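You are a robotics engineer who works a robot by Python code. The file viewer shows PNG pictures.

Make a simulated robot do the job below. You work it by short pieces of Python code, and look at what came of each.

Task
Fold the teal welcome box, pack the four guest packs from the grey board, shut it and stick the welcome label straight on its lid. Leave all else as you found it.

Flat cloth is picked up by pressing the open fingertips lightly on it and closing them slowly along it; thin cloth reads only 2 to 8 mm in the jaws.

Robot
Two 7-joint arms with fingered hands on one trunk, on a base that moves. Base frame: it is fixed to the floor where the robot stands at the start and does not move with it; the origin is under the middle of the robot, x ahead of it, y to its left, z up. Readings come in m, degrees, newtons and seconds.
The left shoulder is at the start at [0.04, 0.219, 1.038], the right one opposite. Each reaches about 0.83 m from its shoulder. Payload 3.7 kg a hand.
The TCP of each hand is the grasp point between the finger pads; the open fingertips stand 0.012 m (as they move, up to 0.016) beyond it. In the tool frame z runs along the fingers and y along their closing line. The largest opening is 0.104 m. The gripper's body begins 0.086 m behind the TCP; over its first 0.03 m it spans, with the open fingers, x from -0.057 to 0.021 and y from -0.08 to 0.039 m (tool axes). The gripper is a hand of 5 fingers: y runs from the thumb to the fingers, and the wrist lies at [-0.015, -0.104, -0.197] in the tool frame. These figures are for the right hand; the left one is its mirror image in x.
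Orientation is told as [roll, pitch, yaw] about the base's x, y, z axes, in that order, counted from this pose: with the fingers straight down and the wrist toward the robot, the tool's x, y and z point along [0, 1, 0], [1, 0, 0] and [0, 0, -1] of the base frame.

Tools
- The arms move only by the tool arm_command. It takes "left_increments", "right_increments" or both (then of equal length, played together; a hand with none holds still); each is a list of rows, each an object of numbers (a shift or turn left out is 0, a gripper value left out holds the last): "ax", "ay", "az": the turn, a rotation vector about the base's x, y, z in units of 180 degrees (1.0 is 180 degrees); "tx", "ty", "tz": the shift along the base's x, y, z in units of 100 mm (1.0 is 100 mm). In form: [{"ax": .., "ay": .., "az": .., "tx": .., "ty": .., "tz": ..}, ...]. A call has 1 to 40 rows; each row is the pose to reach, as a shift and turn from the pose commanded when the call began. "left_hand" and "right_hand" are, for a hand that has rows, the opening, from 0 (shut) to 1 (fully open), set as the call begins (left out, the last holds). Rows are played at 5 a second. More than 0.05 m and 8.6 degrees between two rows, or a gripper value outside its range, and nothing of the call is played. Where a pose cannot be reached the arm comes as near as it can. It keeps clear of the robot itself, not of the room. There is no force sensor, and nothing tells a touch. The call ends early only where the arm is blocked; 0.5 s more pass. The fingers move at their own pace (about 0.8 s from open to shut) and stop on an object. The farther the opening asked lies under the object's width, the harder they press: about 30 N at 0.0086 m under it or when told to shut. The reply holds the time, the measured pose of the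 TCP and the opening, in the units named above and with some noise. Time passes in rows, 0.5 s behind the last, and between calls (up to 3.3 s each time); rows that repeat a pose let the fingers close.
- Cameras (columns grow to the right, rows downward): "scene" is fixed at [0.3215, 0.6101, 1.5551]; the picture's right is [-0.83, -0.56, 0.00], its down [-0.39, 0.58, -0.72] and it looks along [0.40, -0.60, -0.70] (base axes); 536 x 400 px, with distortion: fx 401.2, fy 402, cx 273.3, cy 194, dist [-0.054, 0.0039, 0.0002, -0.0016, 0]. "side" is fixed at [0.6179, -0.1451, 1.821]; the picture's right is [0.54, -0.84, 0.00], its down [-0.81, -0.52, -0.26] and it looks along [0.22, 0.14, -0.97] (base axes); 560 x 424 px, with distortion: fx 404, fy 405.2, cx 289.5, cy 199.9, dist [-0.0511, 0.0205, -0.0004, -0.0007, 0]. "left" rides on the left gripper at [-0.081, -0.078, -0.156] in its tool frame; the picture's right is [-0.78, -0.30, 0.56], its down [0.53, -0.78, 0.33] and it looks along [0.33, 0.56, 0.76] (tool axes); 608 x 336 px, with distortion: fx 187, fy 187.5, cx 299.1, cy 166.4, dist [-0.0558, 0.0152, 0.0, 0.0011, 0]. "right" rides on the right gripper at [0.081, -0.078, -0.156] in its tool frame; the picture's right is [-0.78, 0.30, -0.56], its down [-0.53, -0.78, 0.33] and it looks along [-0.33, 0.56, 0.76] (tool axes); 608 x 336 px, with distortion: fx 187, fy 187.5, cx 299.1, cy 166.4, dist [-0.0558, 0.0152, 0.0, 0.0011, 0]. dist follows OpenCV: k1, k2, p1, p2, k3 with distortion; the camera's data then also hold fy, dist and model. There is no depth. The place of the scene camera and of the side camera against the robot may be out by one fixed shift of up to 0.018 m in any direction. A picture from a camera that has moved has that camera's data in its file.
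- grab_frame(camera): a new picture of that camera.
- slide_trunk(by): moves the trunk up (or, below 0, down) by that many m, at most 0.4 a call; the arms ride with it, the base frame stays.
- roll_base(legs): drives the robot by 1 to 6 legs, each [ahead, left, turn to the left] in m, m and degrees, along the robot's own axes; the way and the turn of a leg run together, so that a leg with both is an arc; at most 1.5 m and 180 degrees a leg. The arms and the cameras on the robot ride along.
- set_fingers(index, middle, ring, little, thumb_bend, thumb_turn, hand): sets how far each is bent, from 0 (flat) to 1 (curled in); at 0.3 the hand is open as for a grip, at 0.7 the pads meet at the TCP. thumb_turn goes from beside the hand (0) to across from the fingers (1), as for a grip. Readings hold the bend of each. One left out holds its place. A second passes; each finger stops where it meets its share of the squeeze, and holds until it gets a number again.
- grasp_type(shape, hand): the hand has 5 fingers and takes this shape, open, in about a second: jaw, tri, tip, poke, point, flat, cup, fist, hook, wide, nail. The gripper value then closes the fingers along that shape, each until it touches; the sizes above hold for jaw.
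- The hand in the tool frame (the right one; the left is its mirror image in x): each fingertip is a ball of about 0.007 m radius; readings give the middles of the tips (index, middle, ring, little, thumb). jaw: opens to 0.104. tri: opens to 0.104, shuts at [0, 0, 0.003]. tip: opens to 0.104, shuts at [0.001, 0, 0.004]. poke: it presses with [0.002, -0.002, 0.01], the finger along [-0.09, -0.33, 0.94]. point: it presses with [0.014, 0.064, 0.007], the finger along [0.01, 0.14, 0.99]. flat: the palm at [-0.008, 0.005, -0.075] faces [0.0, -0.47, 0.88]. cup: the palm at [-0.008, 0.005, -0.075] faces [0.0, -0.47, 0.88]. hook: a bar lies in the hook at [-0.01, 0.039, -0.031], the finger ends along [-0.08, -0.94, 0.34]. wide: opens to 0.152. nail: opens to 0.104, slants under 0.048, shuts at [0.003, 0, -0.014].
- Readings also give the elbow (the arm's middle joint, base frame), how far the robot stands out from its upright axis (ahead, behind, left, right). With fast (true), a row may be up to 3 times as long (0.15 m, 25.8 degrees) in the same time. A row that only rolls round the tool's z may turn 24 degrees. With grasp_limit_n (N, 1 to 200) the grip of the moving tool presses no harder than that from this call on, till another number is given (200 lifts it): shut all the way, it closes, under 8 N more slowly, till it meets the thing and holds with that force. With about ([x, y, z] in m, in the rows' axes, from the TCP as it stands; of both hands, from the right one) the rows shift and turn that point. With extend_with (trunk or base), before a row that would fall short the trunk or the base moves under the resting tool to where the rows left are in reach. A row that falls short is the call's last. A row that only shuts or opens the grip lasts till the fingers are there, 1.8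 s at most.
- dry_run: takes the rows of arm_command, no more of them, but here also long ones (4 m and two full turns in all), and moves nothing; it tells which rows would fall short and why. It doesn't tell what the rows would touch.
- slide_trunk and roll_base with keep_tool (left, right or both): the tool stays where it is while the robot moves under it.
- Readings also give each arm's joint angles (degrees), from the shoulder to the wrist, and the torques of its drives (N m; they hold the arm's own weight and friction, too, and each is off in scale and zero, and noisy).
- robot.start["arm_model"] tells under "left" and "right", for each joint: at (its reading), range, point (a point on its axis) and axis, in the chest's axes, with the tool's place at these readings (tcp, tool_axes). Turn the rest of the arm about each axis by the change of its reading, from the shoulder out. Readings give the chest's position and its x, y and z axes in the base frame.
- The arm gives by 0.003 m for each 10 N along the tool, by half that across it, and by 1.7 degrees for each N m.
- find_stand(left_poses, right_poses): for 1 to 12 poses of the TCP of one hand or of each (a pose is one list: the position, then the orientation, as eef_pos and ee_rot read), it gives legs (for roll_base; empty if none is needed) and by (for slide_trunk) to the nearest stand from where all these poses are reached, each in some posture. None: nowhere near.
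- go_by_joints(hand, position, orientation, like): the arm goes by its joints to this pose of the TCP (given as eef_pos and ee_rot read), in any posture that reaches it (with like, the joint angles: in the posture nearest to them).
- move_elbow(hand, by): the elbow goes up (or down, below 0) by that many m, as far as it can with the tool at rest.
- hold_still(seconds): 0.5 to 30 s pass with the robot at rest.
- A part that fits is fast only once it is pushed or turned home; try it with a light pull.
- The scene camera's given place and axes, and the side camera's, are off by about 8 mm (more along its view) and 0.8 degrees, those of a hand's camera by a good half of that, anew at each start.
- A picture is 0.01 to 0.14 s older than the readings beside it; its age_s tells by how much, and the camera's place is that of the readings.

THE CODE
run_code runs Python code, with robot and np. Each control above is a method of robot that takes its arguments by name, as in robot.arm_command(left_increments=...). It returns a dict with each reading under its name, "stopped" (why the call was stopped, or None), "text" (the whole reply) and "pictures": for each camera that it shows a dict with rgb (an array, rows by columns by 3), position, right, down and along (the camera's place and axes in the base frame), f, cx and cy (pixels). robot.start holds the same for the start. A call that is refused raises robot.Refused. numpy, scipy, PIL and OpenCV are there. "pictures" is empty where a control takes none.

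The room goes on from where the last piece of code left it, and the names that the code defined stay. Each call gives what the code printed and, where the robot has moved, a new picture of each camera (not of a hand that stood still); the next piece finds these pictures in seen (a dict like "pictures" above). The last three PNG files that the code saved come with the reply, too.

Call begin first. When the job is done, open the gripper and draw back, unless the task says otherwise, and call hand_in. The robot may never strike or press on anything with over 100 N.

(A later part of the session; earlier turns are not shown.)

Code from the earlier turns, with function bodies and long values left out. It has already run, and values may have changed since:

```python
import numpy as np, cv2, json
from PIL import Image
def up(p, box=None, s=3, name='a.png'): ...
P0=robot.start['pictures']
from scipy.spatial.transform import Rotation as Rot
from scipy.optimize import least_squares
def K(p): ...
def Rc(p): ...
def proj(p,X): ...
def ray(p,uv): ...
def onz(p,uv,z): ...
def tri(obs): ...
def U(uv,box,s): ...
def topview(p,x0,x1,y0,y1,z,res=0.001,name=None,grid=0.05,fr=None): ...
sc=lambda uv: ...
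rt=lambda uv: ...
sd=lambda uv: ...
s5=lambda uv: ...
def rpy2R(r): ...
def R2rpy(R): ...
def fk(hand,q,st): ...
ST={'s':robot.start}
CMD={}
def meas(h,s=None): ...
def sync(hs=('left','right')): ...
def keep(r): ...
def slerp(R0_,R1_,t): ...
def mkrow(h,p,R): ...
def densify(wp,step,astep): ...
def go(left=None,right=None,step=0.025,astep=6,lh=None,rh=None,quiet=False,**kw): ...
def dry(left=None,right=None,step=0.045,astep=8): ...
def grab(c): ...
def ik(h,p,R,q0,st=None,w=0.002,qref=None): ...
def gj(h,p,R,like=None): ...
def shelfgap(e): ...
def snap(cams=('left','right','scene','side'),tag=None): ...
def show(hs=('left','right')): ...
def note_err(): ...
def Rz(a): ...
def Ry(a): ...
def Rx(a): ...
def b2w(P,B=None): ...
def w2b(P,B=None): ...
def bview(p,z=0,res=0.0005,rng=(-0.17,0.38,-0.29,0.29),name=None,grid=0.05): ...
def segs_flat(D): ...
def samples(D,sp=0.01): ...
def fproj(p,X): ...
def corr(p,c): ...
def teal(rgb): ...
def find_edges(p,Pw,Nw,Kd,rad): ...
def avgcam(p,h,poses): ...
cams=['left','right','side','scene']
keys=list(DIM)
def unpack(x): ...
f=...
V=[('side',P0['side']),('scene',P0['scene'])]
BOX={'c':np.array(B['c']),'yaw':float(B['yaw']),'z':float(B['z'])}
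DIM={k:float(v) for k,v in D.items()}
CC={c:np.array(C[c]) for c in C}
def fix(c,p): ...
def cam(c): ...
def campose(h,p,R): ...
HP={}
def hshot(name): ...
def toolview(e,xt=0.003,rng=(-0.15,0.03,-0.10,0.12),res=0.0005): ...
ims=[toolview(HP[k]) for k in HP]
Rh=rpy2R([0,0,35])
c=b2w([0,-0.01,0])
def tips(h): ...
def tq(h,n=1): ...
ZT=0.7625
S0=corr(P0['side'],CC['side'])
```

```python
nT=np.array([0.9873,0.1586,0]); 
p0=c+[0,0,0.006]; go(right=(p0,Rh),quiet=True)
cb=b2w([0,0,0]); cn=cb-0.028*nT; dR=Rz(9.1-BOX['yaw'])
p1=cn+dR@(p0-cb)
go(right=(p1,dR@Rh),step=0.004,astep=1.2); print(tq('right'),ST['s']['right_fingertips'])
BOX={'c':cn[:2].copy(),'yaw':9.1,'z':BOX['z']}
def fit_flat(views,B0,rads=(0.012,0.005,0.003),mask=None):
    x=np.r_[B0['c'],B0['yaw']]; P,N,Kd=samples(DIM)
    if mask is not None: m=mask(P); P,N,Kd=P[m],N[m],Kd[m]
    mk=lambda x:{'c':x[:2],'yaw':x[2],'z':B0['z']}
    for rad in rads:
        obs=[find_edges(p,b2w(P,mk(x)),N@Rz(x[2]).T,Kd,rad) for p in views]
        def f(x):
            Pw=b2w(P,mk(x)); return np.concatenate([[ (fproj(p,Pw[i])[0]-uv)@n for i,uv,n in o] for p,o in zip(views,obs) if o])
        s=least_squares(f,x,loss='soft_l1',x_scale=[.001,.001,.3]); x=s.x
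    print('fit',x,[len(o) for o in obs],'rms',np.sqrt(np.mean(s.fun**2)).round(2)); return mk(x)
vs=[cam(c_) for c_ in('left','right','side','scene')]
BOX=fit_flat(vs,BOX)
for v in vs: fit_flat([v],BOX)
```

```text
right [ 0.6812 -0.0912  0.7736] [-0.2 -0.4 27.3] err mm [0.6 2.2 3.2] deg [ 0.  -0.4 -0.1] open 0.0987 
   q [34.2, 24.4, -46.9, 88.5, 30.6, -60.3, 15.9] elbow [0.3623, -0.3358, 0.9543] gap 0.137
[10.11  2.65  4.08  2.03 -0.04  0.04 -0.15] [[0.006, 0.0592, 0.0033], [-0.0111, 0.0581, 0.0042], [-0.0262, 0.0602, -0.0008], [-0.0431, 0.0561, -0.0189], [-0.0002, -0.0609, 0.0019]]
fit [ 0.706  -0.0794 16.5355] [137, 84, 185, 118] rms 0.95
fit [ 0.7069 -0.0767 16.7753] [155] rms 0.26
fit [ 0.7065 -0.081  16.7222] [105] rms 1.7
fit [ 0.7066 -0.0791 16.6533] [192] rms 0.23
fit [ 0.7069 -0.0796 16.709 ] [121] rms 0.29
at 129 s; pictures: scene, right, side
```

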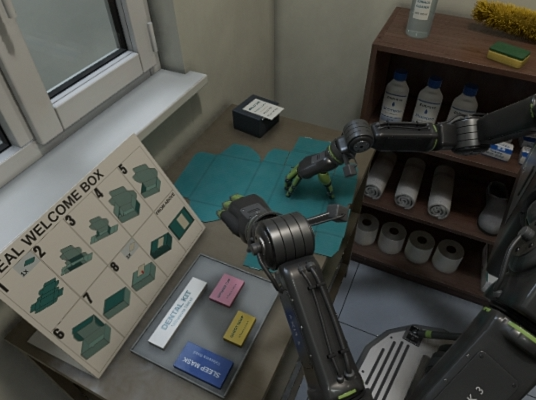

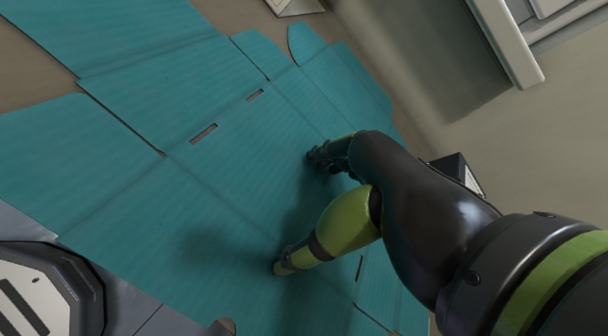

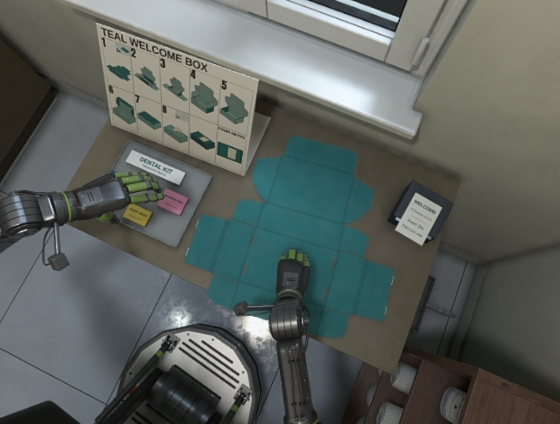

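```python
BOX={'c':np.array([0.7067,-0.0791]),'yaw':16.7,'z':0.7644}
ANG=dict(f=0,b=0,l=0,t=0,fl=0,fr=0,bl=0,br=0,dl=0,dr=0,ol=0,orr=0,sl=0,sr=0,il=0,ir=0)
def panels(D=None):
    D=D or DIM; a,b=D['a'],D['b']; ul=a+D['hb']; ut=ul+D['L']; uf=a+D['hf']; bw=D['bw']; ev=D['ev']; lw=D['lw']; P={}
    # name: (parent, hinge point, hinge axis (positive = fold up), outline)
    P['base']=(None,None,None,[(-a,-b),(a,-b),(a,b),(-a,b)])
    P['f']=('base',(-a,0),(0,1),[(-a,-bw),(-a,bw),(-uf,bw),(-uf,0.013),(-uf+0.009,0),(-uf,-0.013),(-uf,-bw)])
    P['b']=('base',(a,0),(0,-1),[(a,-bw),(a,bw),(ul,bw),(ul,-bw)])
    P['l']=('b',(ul,0),(0,-1),[(ul,-lw),(ul,lw),(ut,lw),(ut,-lw)])
    tw=D['tw']; e=ut+D['tk']
    P['t']=('l',(ut,0),(0,-1),[(ut,-tw),(ut,tw),(e-0.018,tw),(e-0.005,tw-0.005),(e,tw-0.018),(e,-tw+0.018),(e-0.005,-tw+0.005),(e-0.018,-tw)])
    for s,n in((1,'l'),(-1,'r')):
        P['f'+n]=('f',(0,s*bw),(s,0),[(-a-0.003,s*bw),(-a-0.003,s*ev),(-0.127,s*ev),(-0.139,s*0.154),(-0.143,s*bw)])
        P['b'+n]=('b',(0,s*bw),(s,0),[(a+0.003,s*bw),(a+0.003,s*ev),(0.127,s*ev),(0.139,s*0.154),(0.143,s*bw)])
        P['d'+n]=('l',(0,s*lw),(s,0),[(ul+0.002,s*lw),(0.153,s*0.119),(0.17,s*0.141),(0.195,s*0.159),(0.215,s*D['dv']),(0.259,s*D['dv']),(0.282,s*lw)])
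        o='ol' if s>0 else 'orr'; v1=b+D['so']; v2=v1+D['st']; v3=v2+D['si']
        P[o]=('base',(0,s*b),(s,0),[(-a,s*b),(a,s*b),(a,s*v1),(-a,s*v1)])
        P['s'+n]=(o,(0,s*v1),(s,0),[(-0.07,s*v1),(0.07,s*v1),(0.07,s*v2),(-0.07,s*v2)])
        P['i'+n]=('s'+n,(0,s*v2),(s,0),[(-0.07,s*v2),(0.07,s*v2),(0.067,s*v3),(0.05,s*v3),(0.05,s*(v3+.004)),(0.027,s*(v3+.004)),(0.027,s*v3),(-0.027,s*v3),(-0.027,s*(v3+.004)),(-0.05,s*(v3+.004)),(-0.05,s*v3),(-0.067,s*v3)])
    return P
PAN=panels()
def ptf(name,A):
    par,hp,ax,_=PAN[name]
    if par is None: return np.eye(3),np.zeros(3)
    R,t=ptf(par,A); Ri=Rot.from_rotvec(np.r_[ax,0]*np.radians(A[name])).as_matrix(); h=np.r_[hp,-0.0008]
    return R@Ri,R@(h-Ri@h)+t
def ppt(name,uv,A=None,off=0,B=None):
    R,t=ptf(name,A or ANG); uv=np.atleast_2d(uv); return b2w(np.c_[uv,np.full(len(uv),off)]@R.T+t,B)
def overlay(p,A=None,s=3,box=None,names=None,B=None,pad=25,pts=None,line=True,gain=1.0):
    A=A or ANG; polys={n:fproj(p,np.vstack([np.linspace(a_,b_,6)[:-1] for a_,b_ in zip(W,np.roll(W,-1,0))])) for n in (names or PAN) for W in [ppt(n,PAN[n][3],A,0,B)]}
    H,W=p['rgb'].shape[:2]
    if box is None:
        al=np.vstack(list(polys.values())); box=(int(max(0,al[:,0].min()-pad)),int(max(0,al[:,1].min()-pad)),int(min(W,al[:,0].max()+pad)),int(min(H,al[:,1].max()+pad)))
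    if s is None: s=min(8,round(min(1200/(box[2]-box[0]),1000/(box[3]-box[1])),1))
    im=cv2.resize(np.ascontiguousarray(p['rgb'][box[1]:box[3],box[0]:box[2]]),None,fx=s,fy=s,interpolation=cv2.INTER_CUBIC)
    if gain!=1: im=np.clip(im.astype(float)*gain,0,255).astype(np.uint8)
    tf=lambda q:((q-np.array(box[:2])+0.5)*s-0.5)
    if line:
        for n,q in polys.items(): cv2.polylines(im,[np.clip(tf(q)*8,-1e6,1e6).astype(np.int32)],True,(255,200,0),1,cv2.LINE_AA,3)
    if pts is not None:
        for q in tf(fproj(p,pts)): cv2.circle(im,(int(q[0]),int(q[1])),4,(255,0,0),1)
    return im,box,s
OV={}
def ov(c,name,p=None,**kw):
    p=p or cam(c); kw.setdefault('s',None); kw.setdefault('gain',1.5); im,box,s=overlay(p,**kw); Image.fromarray(im).save(name); OV[name[0]]=(p,box,s); print(name,c,box,s); return p
def px(n,uv): p,box,s=OV[n]; return (p,U(uv,box,s))
go(right=(CMD['right'][0]+[0,0,0.03],CMD['right'][1]),quiet=True)
Rh=rpy2R([0,0,45]); ph=b2w([0.045,-0.075,0])
go(right=(ph+[0,0,0.035],Rh),rh=0.0,quiet=True); go(right=[CMD['right']]*3,quiet=True); t0=tq('right')
go(right=(ph+[0,0,0.006],Rh),step=0.008); print(tq('right')-t0, ST['s']['right_fingertips'])
ov('side','a.png');
```

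```text
right [ 0.7695 -0.1364  0.7751] [ 0.1  0.  44.9] err mm [-1.9  1.6  4.7] deg [ 0.1  0.1 -0.1] open 0.0 
   q [49.5, 19.1, -44.9, 53.7, 61.8, -54.2, -31.2] elbow [0.4268, -0.3092, 1.0042] gap 0.151
[-3.23 -1.82 -1.87 -2.09 -0.36 -0.09 -0.09] [[0.0058, 0.0026, 0.0046], [-0.0109, 0.0035, 0.0043], [-0.027, 0.0038, 0.0026], [-0.043, 0.0438, -0.0126], [0.0002, -0.0134, 0.0045]]
a.png side (159, 110, 418, 362) 4.0
at 134 s; pictures: scene, right, side, a.png
```

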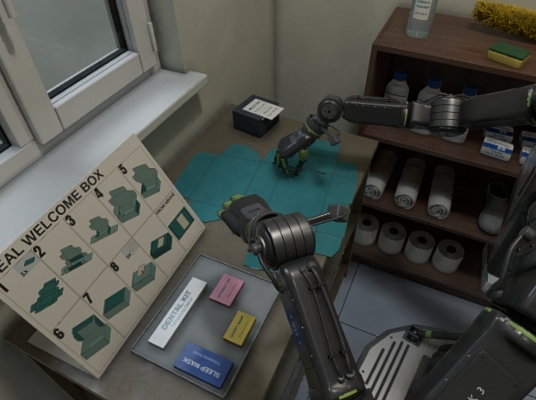

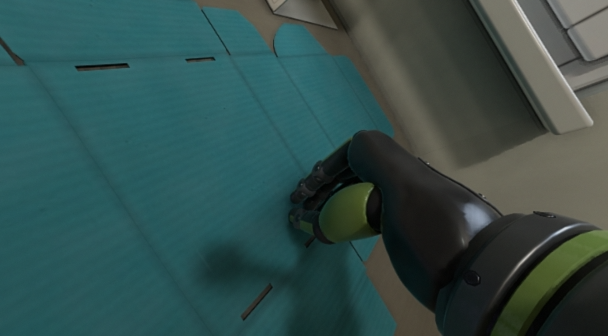

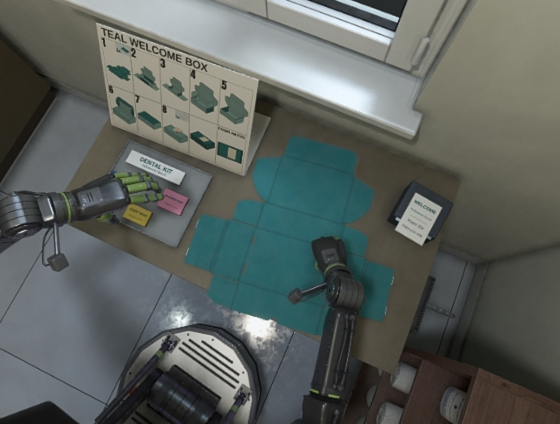

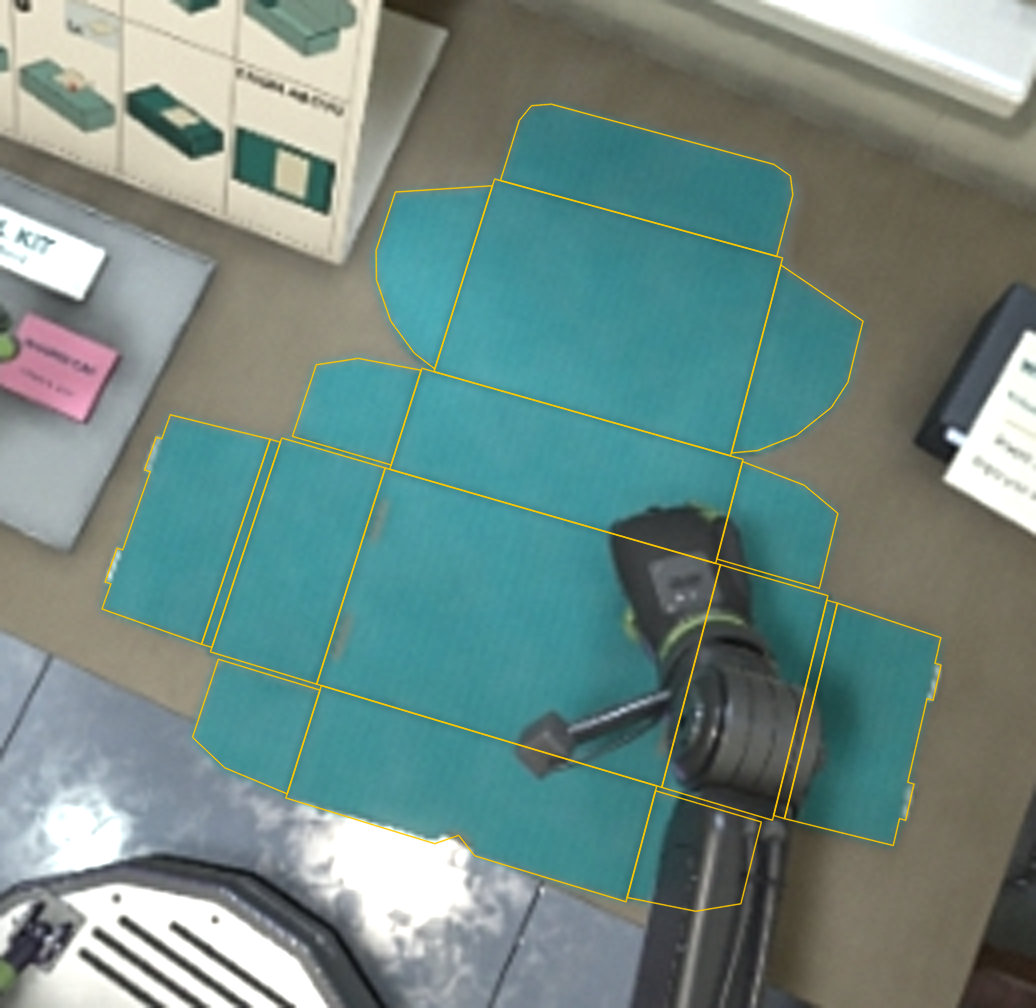

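```python
def wait(t=1.0): return keep(robot.hold_still(seconds=t))
def grip(h,v,n=4,**kw):
    return go(**{h:[CMD[h]]*n, h[0]+'h':v},quiet=True,**kw)
def ft(h): return np.array(ST['s'][h+'_fingertips'])
keep(robot.grasp_type(shape='nail',hand='left')); grip('left',0.4); wait(); print(ft('left'))
keep(robot.set_fingers(index=0.05,middle=0.05,ring=0.05,little=0.05,hand='left')); wait(1.5); print(ft('left'),ST['s']['left_bend'])
def at(h,i,P,R,tip=None):
    tip=ft(h)[i] if tip is None else tip
    return (np.array(P)-R@tip,R)
RL=rpy2R([0,-30,-5])
pA=b2w([-0.185,0.075,0.06]); pB=b2w([-0.175,0.075,-0.012])
dry(left=[at('left',4,pA,RL),at('left',4,pB,RL)])
go(left=at('left',4,pA,RL))
```

```text
[[-0.0009  0.0278 -0.0143]
 [ 0.0097 -0.0041 -0.0476]
 [ 0.025  -0.0078 -0.055 ]
 [ 0.036  -0.0088 -0.0626]
 [-0.0017 -0.0277 -0.0145]]
[[-0.0098  0.0872 -0.0166]
 [ 0.011   0.0691 -0.0049]
 [ 0.03    0.0596 -0.0096]
 [ 0.0452  0.0473 -0.0233]
 [-0.001  -0.0289 -0.0146]] [0.08, 0.25, 0.31, 0.43, 0.43, 0.97]
every row is in reach
left fingertips at the last pose, as now bent (base frame): [[0.616, -0.076, 0.813], [0.607, -0.054, 0.794], [0.598, -0.034, 0.794], [0.581, -0.018, 0.8], [0.517, -0.058, 0.755]]
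left [ 0.5384 -0.0621  0.825 ] [ -0.1 -30.1  -5.1] err mm [-1.8  0.1 -1.2] deg [-0.1 -0.1 -0.2] open 0.1053 
   q [-1.3, 0.2, -56.0, 109.5, -53.2, -64.5, 54.3] elbow [0.1897, 0.2057, 0.8692]
at 144 s; pictures: scene, left, side
```

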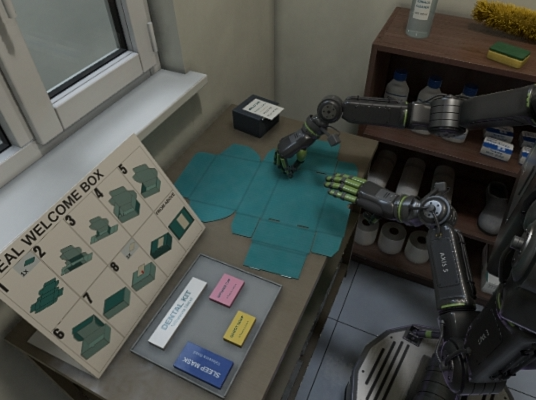

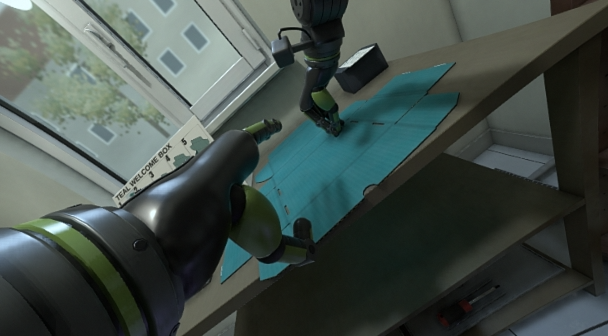

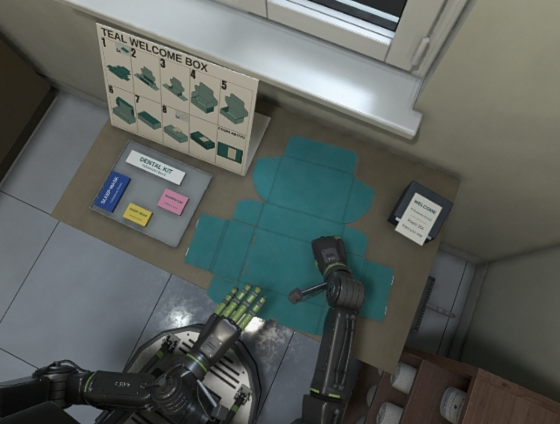

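```python
def fingers(h,n=2,**kw):
    for i in range(n): keep(robot.set_fingers(hand=h,**kw))
    return ft(h)
print(fingers('left',index=0.05,middle=0.05,ring=0.05,little=0.05))
TH=ft('left')[4].copy()
def arcf(th,r=0.062,v=0.088,off=0.0085):
    t=np.radians(th); return b2w([-DIM['a']-r*np.cos(t)-off*np.sin(t),v,-0.0008+r*np.sin(t)-off*np.cos(t)])
go(left=[at('left',4,b2w([-0.17,0.088,-0.013]),RL)],step=0.02,quiet=True)
go(left=[at('left',4,b2w([-0.139,0.088,-0.013]),RL)],step=0.008); t0=tq('left')
ov('left','a.png',pts=[tips('left')[4]],names=['f','fl'])
go(left=[at('left',4,b2w([-0.139,0.088,0.0]),RL)]+[at('left',4,arcf(a),RL) for a in(15,20,25,30,35)],step=0.005); print(tq('left')-t0,ft('left')[4])
ANG['f']=35
ov('left','b.png',pts=[tips('left')[4]],names=['f','fl','fr','base']);
```

```text
[[-0.011   0.0914 -0.0193]
 [ 0.0117  0.0997 -0.014 ]
 [ 0.0316  0.0913 -0.0184]
 [ 0.0512  0.0751 -0.0344]
 [-0.0018 -0.0294 -0.0154]]
left [ 0.5824 -0.0359  0.7532] [  0.  -30.   -5.1] err mm [ 0.9 -0.   0.4] deg [-0.   0.  -0.1] open 0.1057 
   q [2.2, 4.2, -51.6, 96.1, -52.8, -53.1, 65.5] elbow [0.2108, 0.2302, 0.8713] 
a.png left (187, 30, 492, 305) 3.6
left [ 0.5911 -0.0323  0.7957] [  0.  -30.1  -4.9] err mm [-0.3  0.6  2.1] deg [-0.  -0.1  0.1] open 0.1077 
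   q [3.9, 3.7, -50.4, 102.2, -47.3, -57.0, 57.7] elbow [0.2211, 0.2246, 0.8718] 
[ 2.37 -1.2   0.79  0.62 -0.13  0.44  0.07] [-0.0013 -0.0305 -0.014 ]
b.png left (196, 0, 523, 309) 3.2
at 151 s; pictures: scene, right, left, side, a.png, b.png
```

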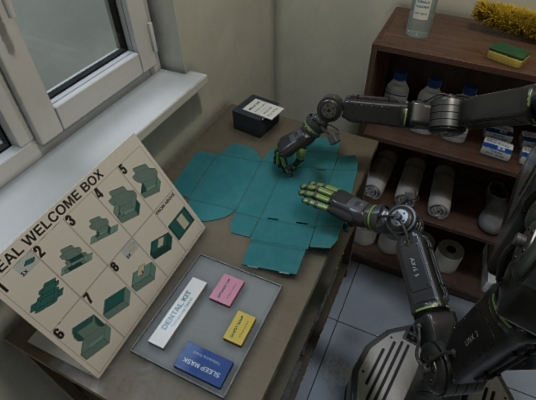

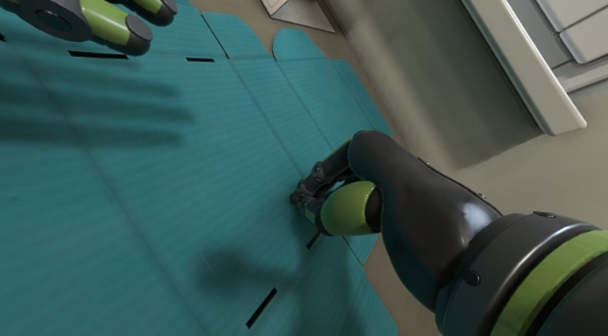

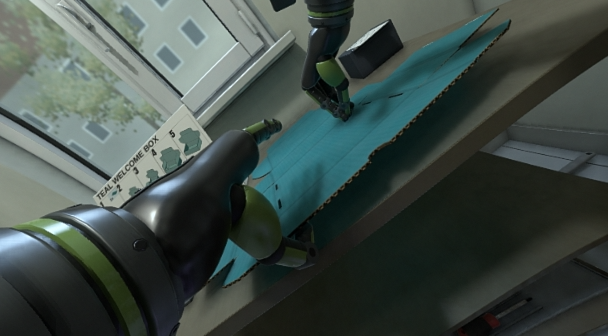

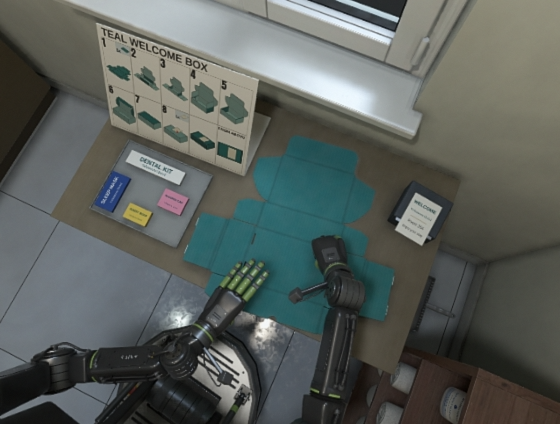

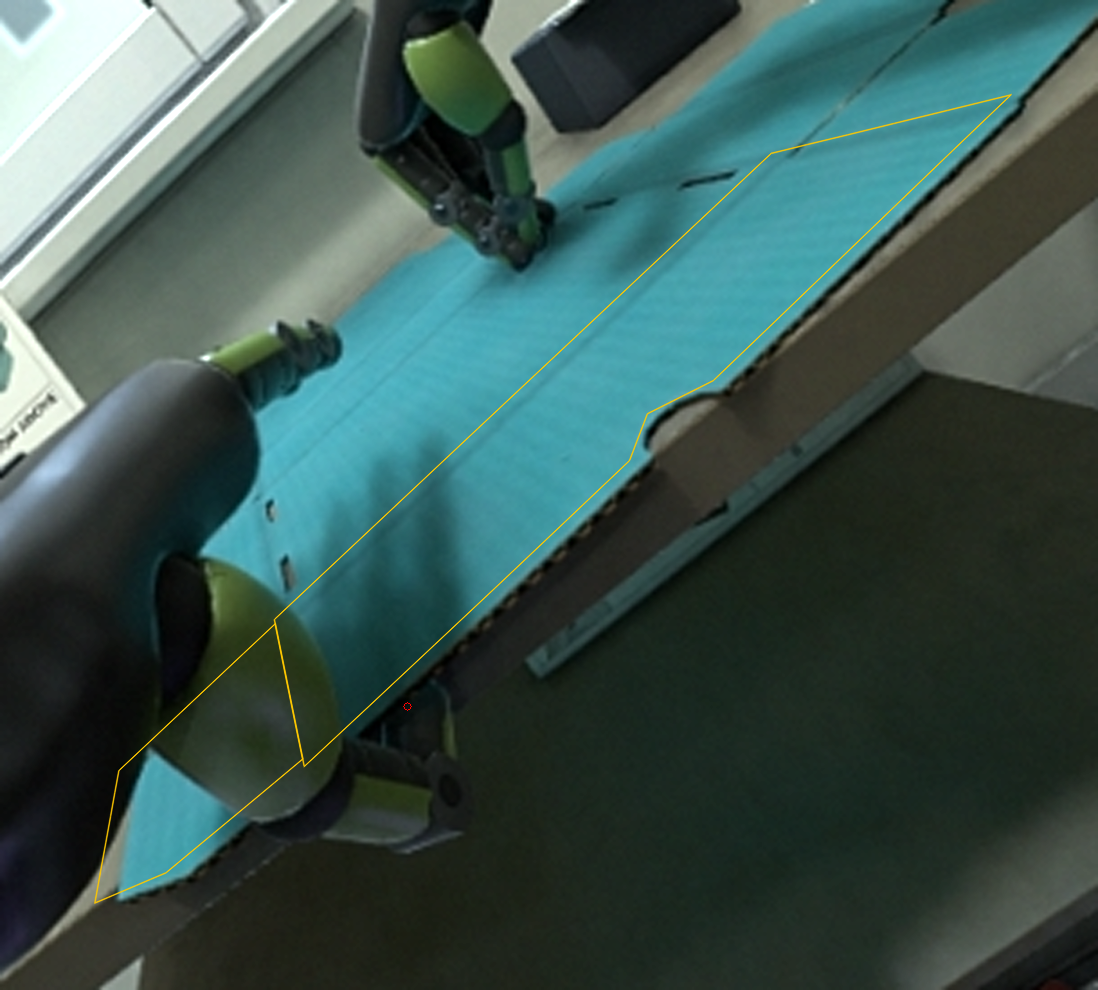

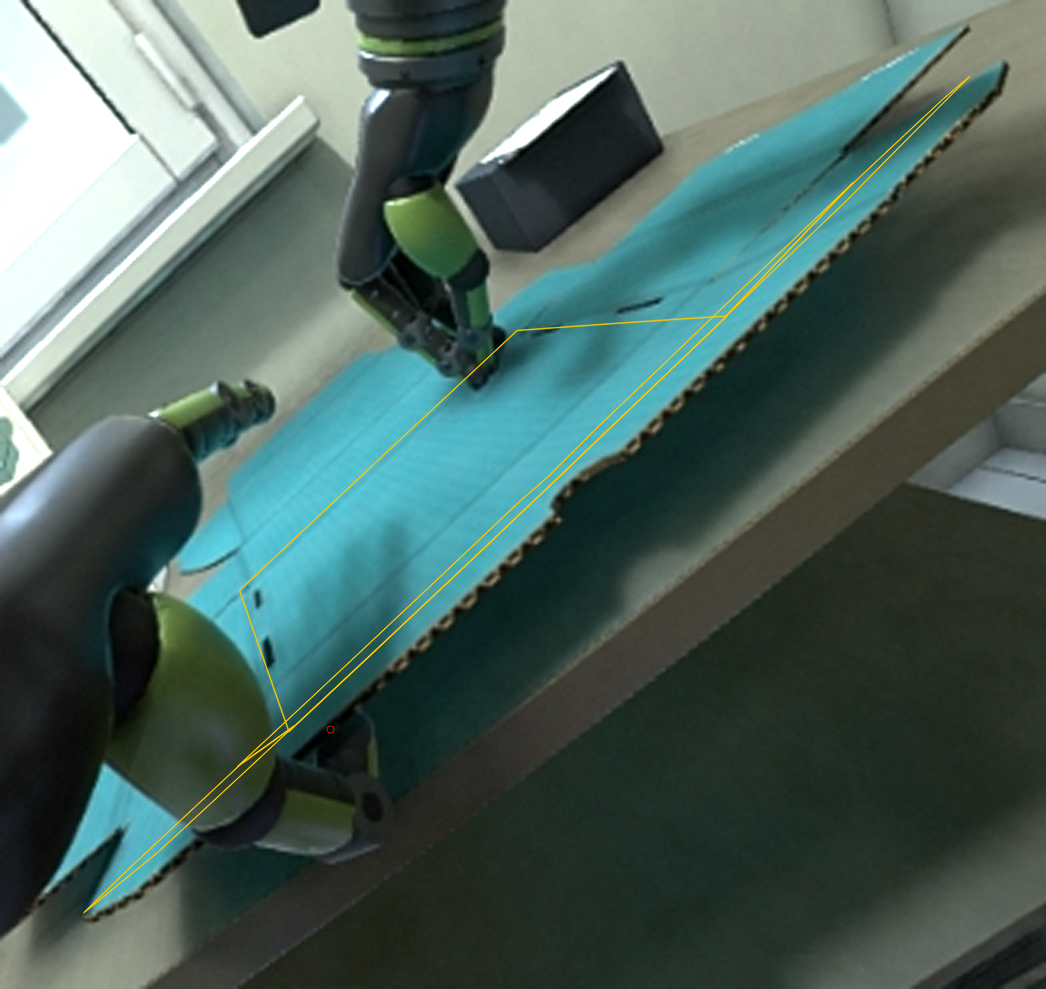

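```python
show(['right']); print(ft('right'))
go(left=[at('left',4,arcf(15),RL,TH),at('left',4,b2w([-0.139,0.088,0.0]),RL,TH),at('left',4,b2w([-0.139,0.088,-0.013]),RL,TH)],step=0.006,quiet=True)
go(right=(CMD['right'][0]+[0,0,0.035],CMD['right'][1]),quiet=True)
Rh=rpy2R([0,0,BOX['yaw']+68]); ph=b2w([-0.035,-0.045,0])
print(ik('right',ph,Rh,ST['s']['right_joint angles']))
go(right=(ph+[0,0,0.035],Rh)); 
ANG['f']=0
vs=[cam(c_) for c_ in('left','right','side','scene')]
for v in vs: fit_flat([v],BOX)
V.append(('left',avgcam(grab('left'),'left',[meas('left'),CMD['left']]))); V.append(('right',avgcam(grab('right'),'right',[meas('right'),CMD['right']])))
ov('left','a.png',p=vs[0]);ov('right','b.png',p=vs[1]);
```

```text
right [ 0.7711 -0.1353  0.7783] [ 0.3 -0.7 45. ] err mm [-0.3  2.7  7.9] deg [ 0.7 -0.3  0. ] open 0.0 
   q [49.7, 18.9, -44.6, 53.5, 62.2, -54.0, -31.5] elbow [0.4253, -0.3072, 1.0027] gap 0.154
[[ 0.0058  0.0017  0.0046]
 [-0.0099  0.0025  0.0043]
 [-0.0269  0.0033  0.0001]
 [-0.0428  0.0371 -0.0121]
 [-0.0017  0.0002  0.0004]]
(array([ 46.1091,  21.9925, -43.4876,  57.8003,  78.0124, -72.663 , -71.1477]), np.float64(4.816949490314256e-06), np.float64(0.0029036844808577804), array([ 0.4125, -0.3241,  0.9915]))
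right [ 0.6873 -0.133   0.8001] [ 0.   0.  84.9] err mm [ 1.2 -0.7  0.7] deg [-0.  -0.   0.2] open 0.0 
   q [48.2, 24.6, -44.8, 64.0, 79.5, -75.0, -65.8] elbow [0.4114, -0.3375, 1.0003] gap 0.126
fit [ 0.7023 -0.0781 15.9662] [70] rms 1.16
fit [ 0.7065 -0.0844 16.8889] [78] rms 0.94
fit [ 0.7069 -0.0795 16.8739] [187] rms 0.26
fit [ 0.707  -0.0797 16.8955] [168] rms 0.28
a.png left (146, 0, 519, 307) 3.2
b.png right (123, 0, 464, 336) 3.0
at 157 s; pictures: scene, right, left, side, a.png, b.png
```

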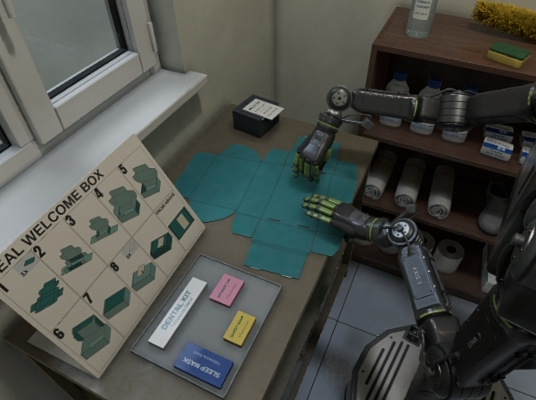

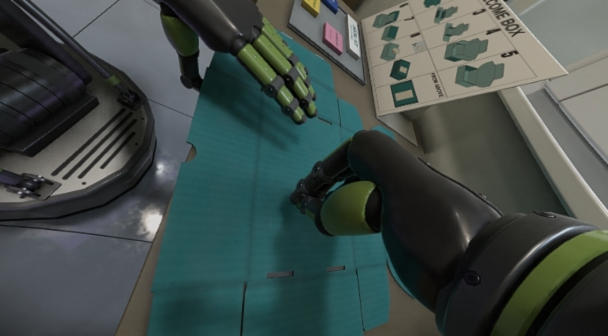

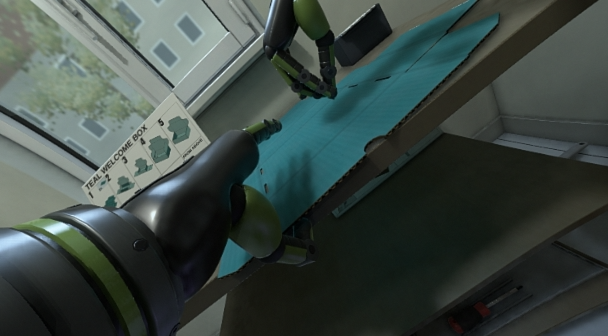

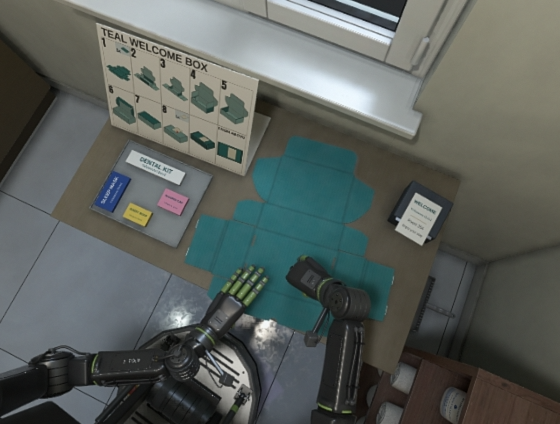

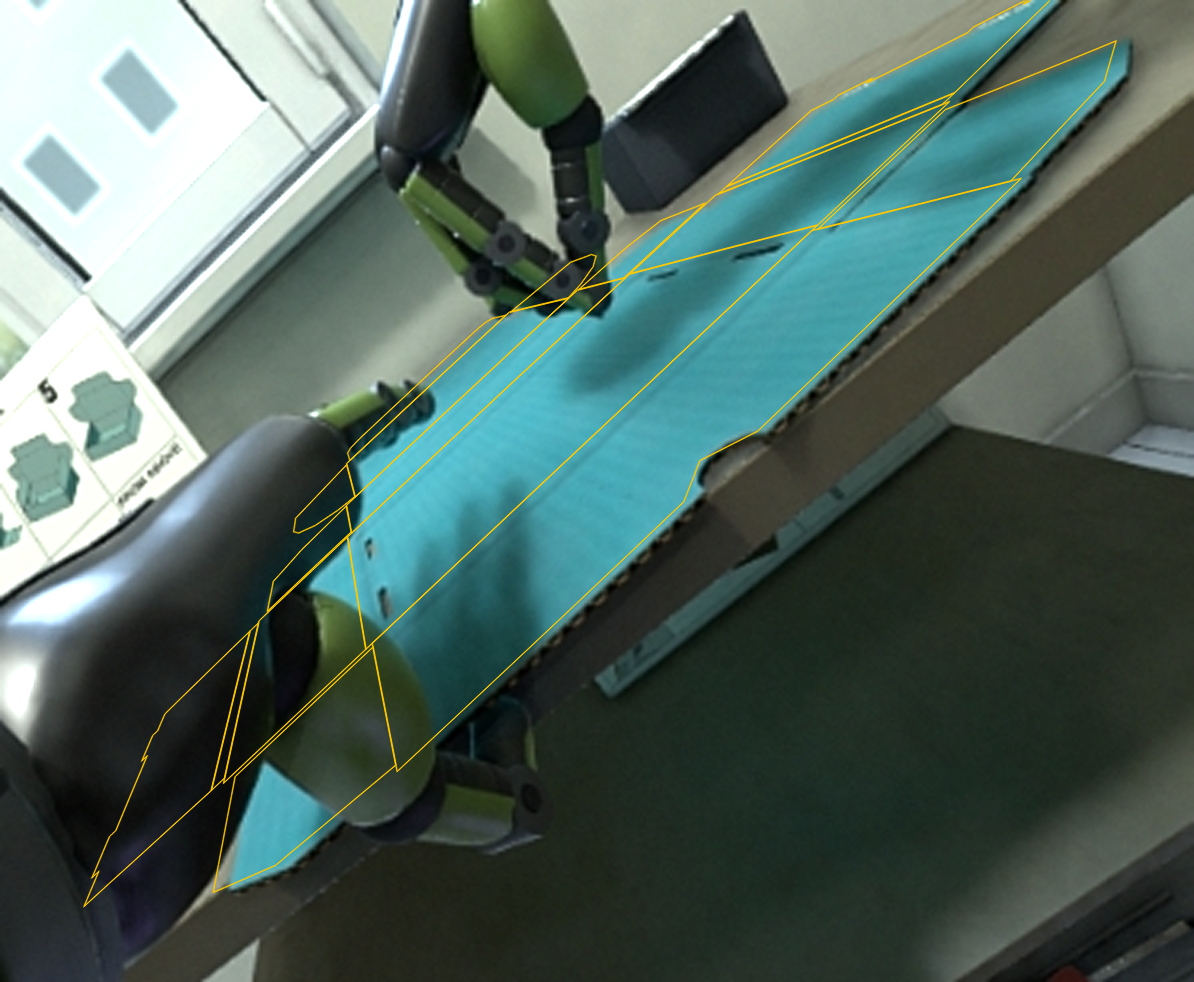

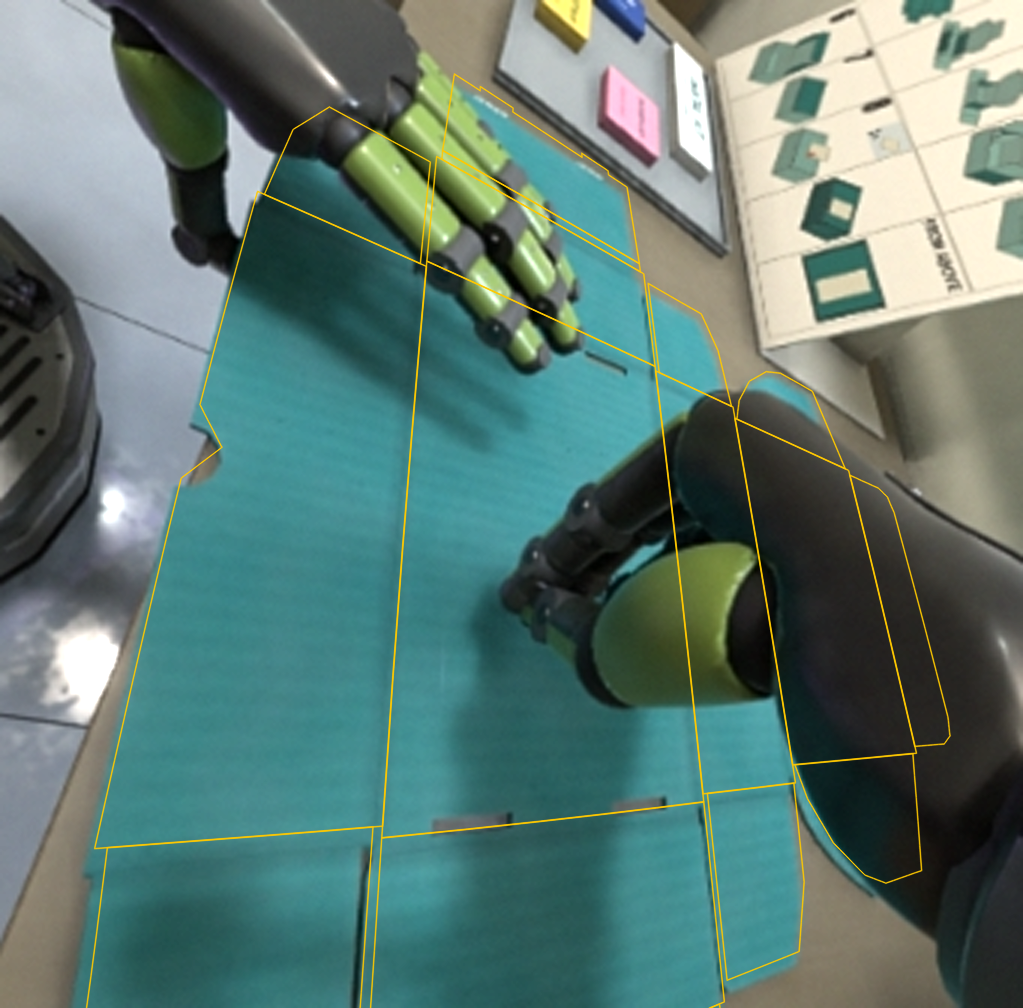

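```python
x=np.r_[BOX['c'],BOX['yaw'],BOX['z'],[DIM[k] for k in keys],np.concatenate([CC[c_] for c_ in cams]),np.zeros(6*len(V))]
for it,rad in enumerate([0.010,0.007,0.004,0.003]):
    B,D,C,PV=unpack(x); P,N,Kd=samples(D); obs=[]
    for vi,(c_,p) in enumerate(V):
        e=find_edges(corr(corr(p,C[c_]),PV[vi]),b2w(P,B),N@Rz(B['yaw']).T,Kd,rad)
        obs.append((np.array([a[0] for a in e],int),np.array([a[1] for a in e]).reshape(-1,2),np.array([a[2] for a in e]).reshape(-1,2)))
    s=least_squares(f,x,x_scale='jac',max_nfev=12); x=s.x; B,D,C,PV=unpack(x)
    print(it,[len(o[0]) for o in obs],np.sqrt(np.mean(s.fun**2)),B)
print({k:round(float(v),4) for k,v in D.items()}); 
for c_ in cams: print(c_,C[c_][:3]*1000,np.degrees(C[c_][3:]))
print(np.c_[PV[:,:3]*1000,np.degrees(PV[:,3:])].round(1))
for h,nm in(('left','a.png'),('right','b.png')):
    p=corr(V[-2 if h=='left' else -1][1],C[h]); ov(h,nm,p=p,B=B,pts=np.vstack([tips('left'),tips('right')]),box=(100,0,520,336))
```

```text
0 [224, 183, 194, 147, 189, 183, 205, 197, 176, 189, 163, 128, 103, 140, 80, 158, 167, 163, 73, 73] 0.4532216708637383 {'c': array([ 0.7088, -0.0804]), 'yaw': np.float64(16.781695687131638), 'z': np.float64(0.7640029683636507)}
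1 [224, 183, 191, 148, 188, 184, 205, 196, 178, 190, 164, 129, 107, 143, 82, 155, 170, 162, 72, 76] 0.43850007898348414 {'c': array([ 0.7087, -0.0803]), 'yaw': np.float64(16.75351864507204), 'z': np.float64(0.7642223245949019)}
2 [224, 184, 191, 148, 188, 182, 206, 194, 177, 186, 165, 129, 107, 143, 82, 156, 169, 162, 70, 77] 0.43261802144808 {'c': array([ 0.7086, -0.0803]), 'yaw': np.float64(16.749068784899432), 'z': np.float64(0.7643460067467984)}
3 [224, 183, 191, 148, 188, 182, 206, 197, 177, 187, 165, 129, 107, 144, 82, 159, 169, 163, 72, 77] 0.43441164959152845 {'c': array([ 0.7087, -0.0803]), 'yaw': np.float64(16.754207367037377), 'z': np.float64(0.7643602021655846)}
{'a': 0.0731, 'b': 0.1144, 'hf': 0.0726, 'bw': 0.1112, 'ev': 0.1801, 'hb': 0.0716, 'L': 0.1431, 'lw': 0.1027, 'dv': 0.1659, 'tk': 0.0646, 'tw': 0.0985, 'so': 0.0721, 'st': 0.0071, 'si': 0.0696}
left [ 1.3595 -0.43    2.8905] [-0.0359  0.0773 -0.0892]
right [-5.6205 -2.0012  5.5363] [-0.4687  0.0184 -0.304 ]
side [ 2.415  -8.2044  9.3151] [-0.3744 -0.3111 -0.1349]
scene [-2.9586  7.0799  9.5969] [-0.3894 -0.2486 -0.0343]
[[ 0.  -0.   0.  -0.  -0.  -0. ]
 [-0.   0.   0.  -0.  -0.  -0. ]
 [-0.7 -0.4  0.8  0.  -0.1  0. ]
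 [ 0.4 -1.6  1.   0.1  0.1  0.1]
 [ 0.6 -0.1  2.1 -0.1 -0.  -0. ]
 [-0.4  0.2  2.  -0.  -0.  -0. ]
 [ 0.6 -0.2  0.5 -0.   0.1 -0. ]
 [-0.3  0.4  0.1 -0.  -0.  -0. ]
 [-0.2  0.4 -0.5  0.1  0.   0. ]
 [-0.4  0.9 -0.8 -0.1 -0.1  0. ]
 [-0.7 -0.2 -0.3  0.  -0.   0. ]
 [-0.1  0.1 -0.8  0.1 -0.   0. ]
 [ 0.6 -0.4 -0.3  0.1  0.1 -0. ]
 [-0.   0.4 -1.  -0.1 -0.  -0. ]
 [ 1.   0.3 -0.7 -0.   0.2 -0. ]
 [ 0.3  1.2 -0.2 -0.1  0.  -0.1]
 [ 0.2  0.2 -0.8 -0.1  0.   0. ]
 [-0.7 -0.1  0.3  0.  -0.1 -0.1]
 [-1.4  0.3 -0.8  0.1 -0.3  0. ]
 [ 1.  -1.5 -0.3  0.1  0.1  0.1]]
a.png left (100, 0, 520, 336) 2.9
b.png right (100, 0, 520, 336) 2.9
at 157 s; pictures: a.png, b.png
```

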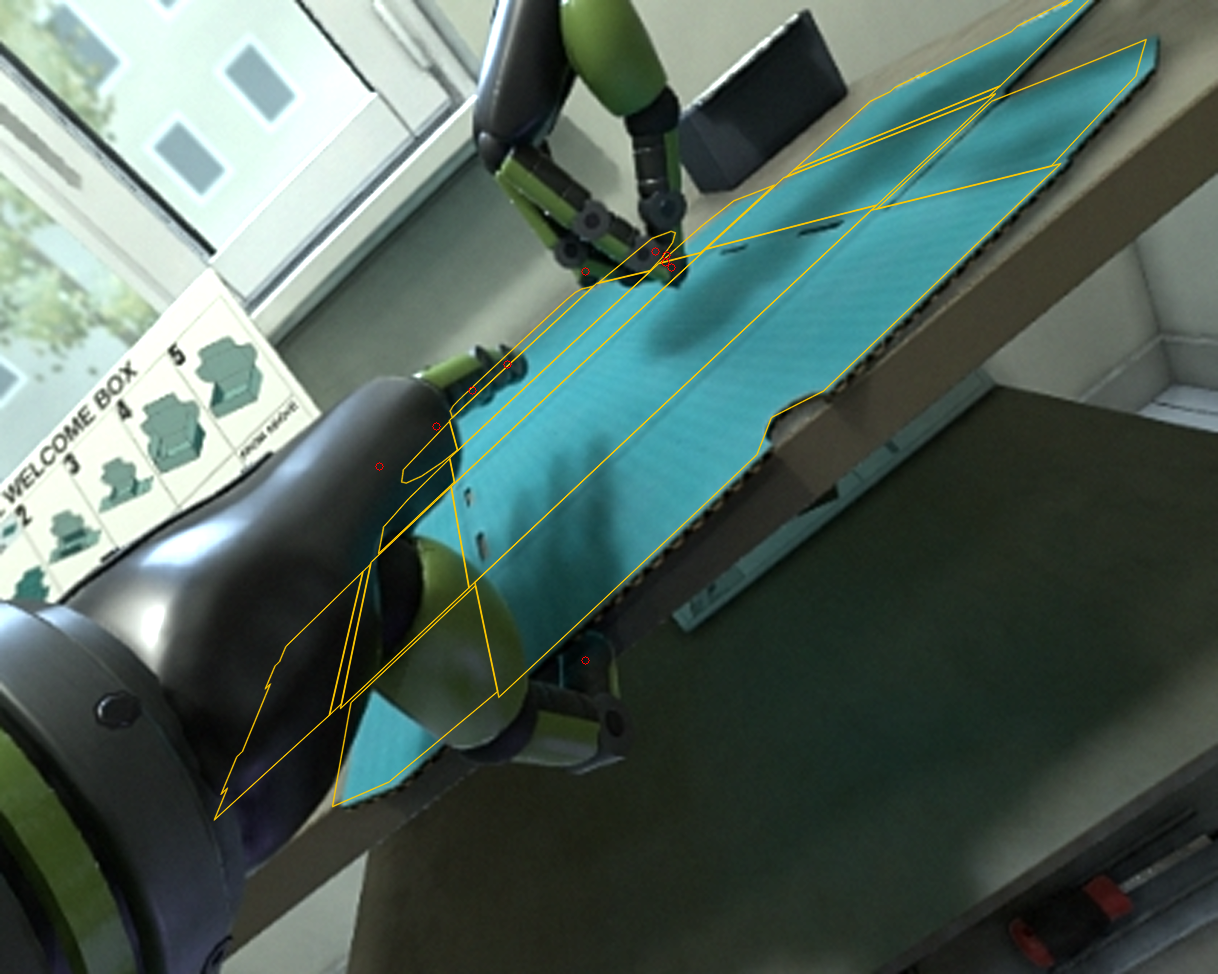

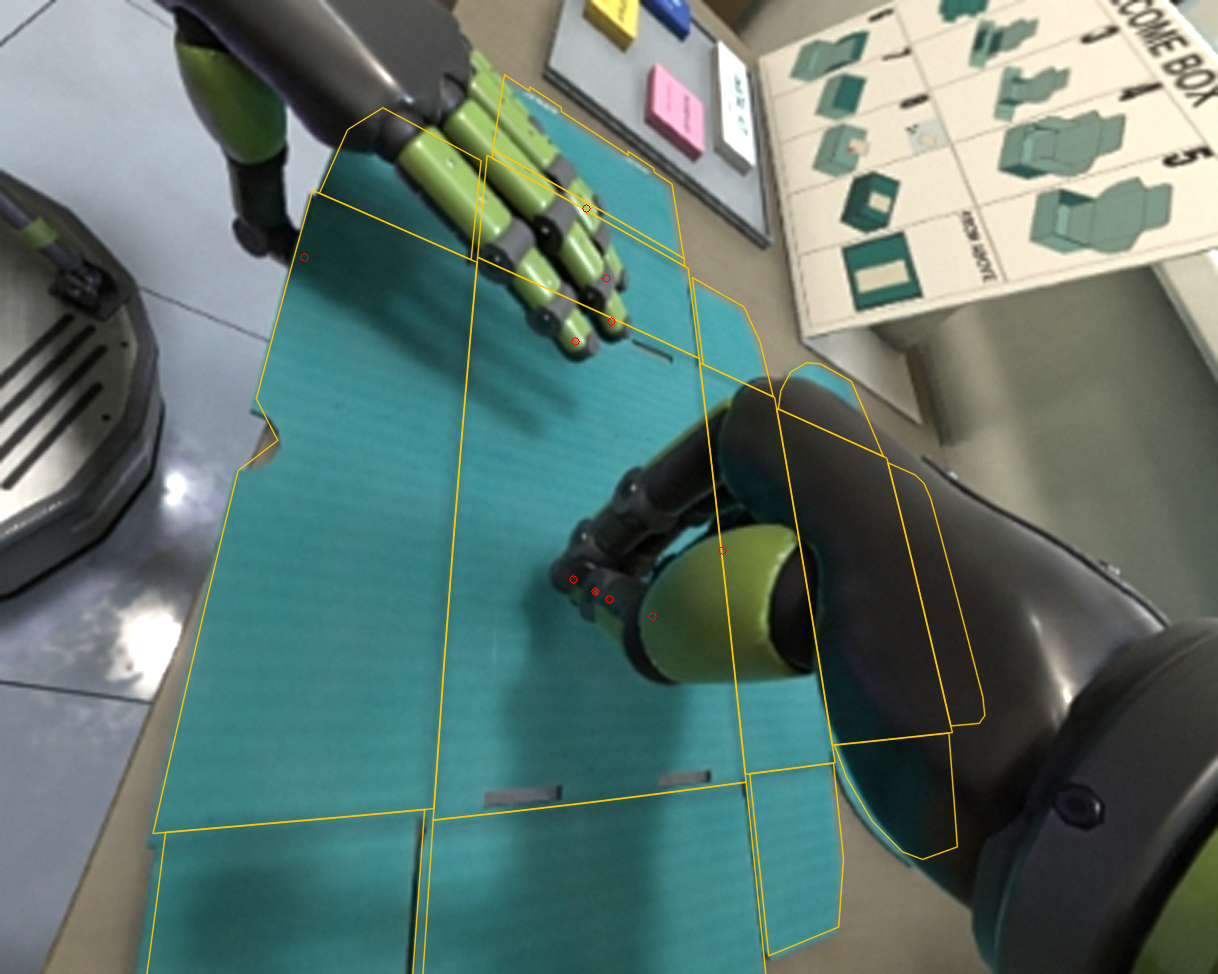

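```python
BOX={'c':np.array(B['c'])+[0.0002,-0.0004],'yaw':float(B['yaw'])+0.15,'z':0.7644}; DIM={k:float(v) for k,v in D.items()}; CC={c_:np.array(C[c_]) for c_ in C}; PAN=panels()
S0=corr(P0['side'],CC['side']); C0=corr(P0['scene'],CC['scene'])
ph=b2w([-0.037,-0.045,0]); t0r=tq('right')
go(right=(ph+[0,0,0.005],Rh),step=0.008); print(tq('right')-t0r)
go(left=[at('left',4,b2w([-0.139,0.088,-0.013]),RL,TH)],quiet=True); t0=tq('left')
for a in (15,30,45,60):
    go(left=[at('left',4,arcf(b_),RL,TH) for b_ in np.arange(a-10,a+1,5) if b_>=10],step=0.005,quiet=True)
    print(a,tq('left')-t0,ft('left')[4],'right dz',round(meas('right')[0][2]-BOX['z'],4),tq('right')-t0r)
ANG['f']=60
ov('right','a.png',names=['f','fl','fr','base'],box=(60,0,450,336)); ov('left','b.png',names=['f','fl','fr','base']);
```

```text
right [ 0.6873 -0.1345  0.7745] [-0.2 -0.1 84.8] err mm [0.7 0.  5.1] deg [ 0.1 -0.2  0.1] open 0.0 
   q [47.5, 23.5, -46.3, 59.3, 80.5, -72.1, -69.8] elbow [0.413, -0.3333, 0.9988] gap 0.130
[-2.44  0.23 -1.24 -1.04 -0.87 -0.04 -0.1 ]
15 [ 0.3  -0.26 -0.16  2.27 -0.39  0.56  0.1 ] [-0.001  -0.0312 -0.014 ] right dz 0.0101 [-3.33  1.21 -1.78 -1.   -1.03 -0.08 -0.06]
30 [ 2.24 -1.77  0.26  2.1  -0.41  0.7   0.14] [-0.001  -0.0312 -0.014 ] right dz 0.0114 [-4.22  1.59 -2.54 -1.52 -1.49 -0.23 -0.09]
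45 [ 2.36 -0.83  0.97  2.5  -0.58  0.68  0.02] [-0.001  -0.0312 -0.014 ] right dz 0.0125 [-4.96  2.26 -2.61 -1.3  -1.45 -0.37 -0.03]
60 [ 3.22 -0.1   0.99  1.57 -0.49  0.9   0.09] [-0.0029 -0.031  -0.0137] right dz 0.0117 [-4.96  1.89 -2.59 -1.48 -1.28 -0.75 -0.02]
a.png right (60, 0, 450, 336) 3.0
b.png left (200, 4, 524, 313) 3.2
at 164 s; pictures: scene, right, left, side, a.png, b.png
```

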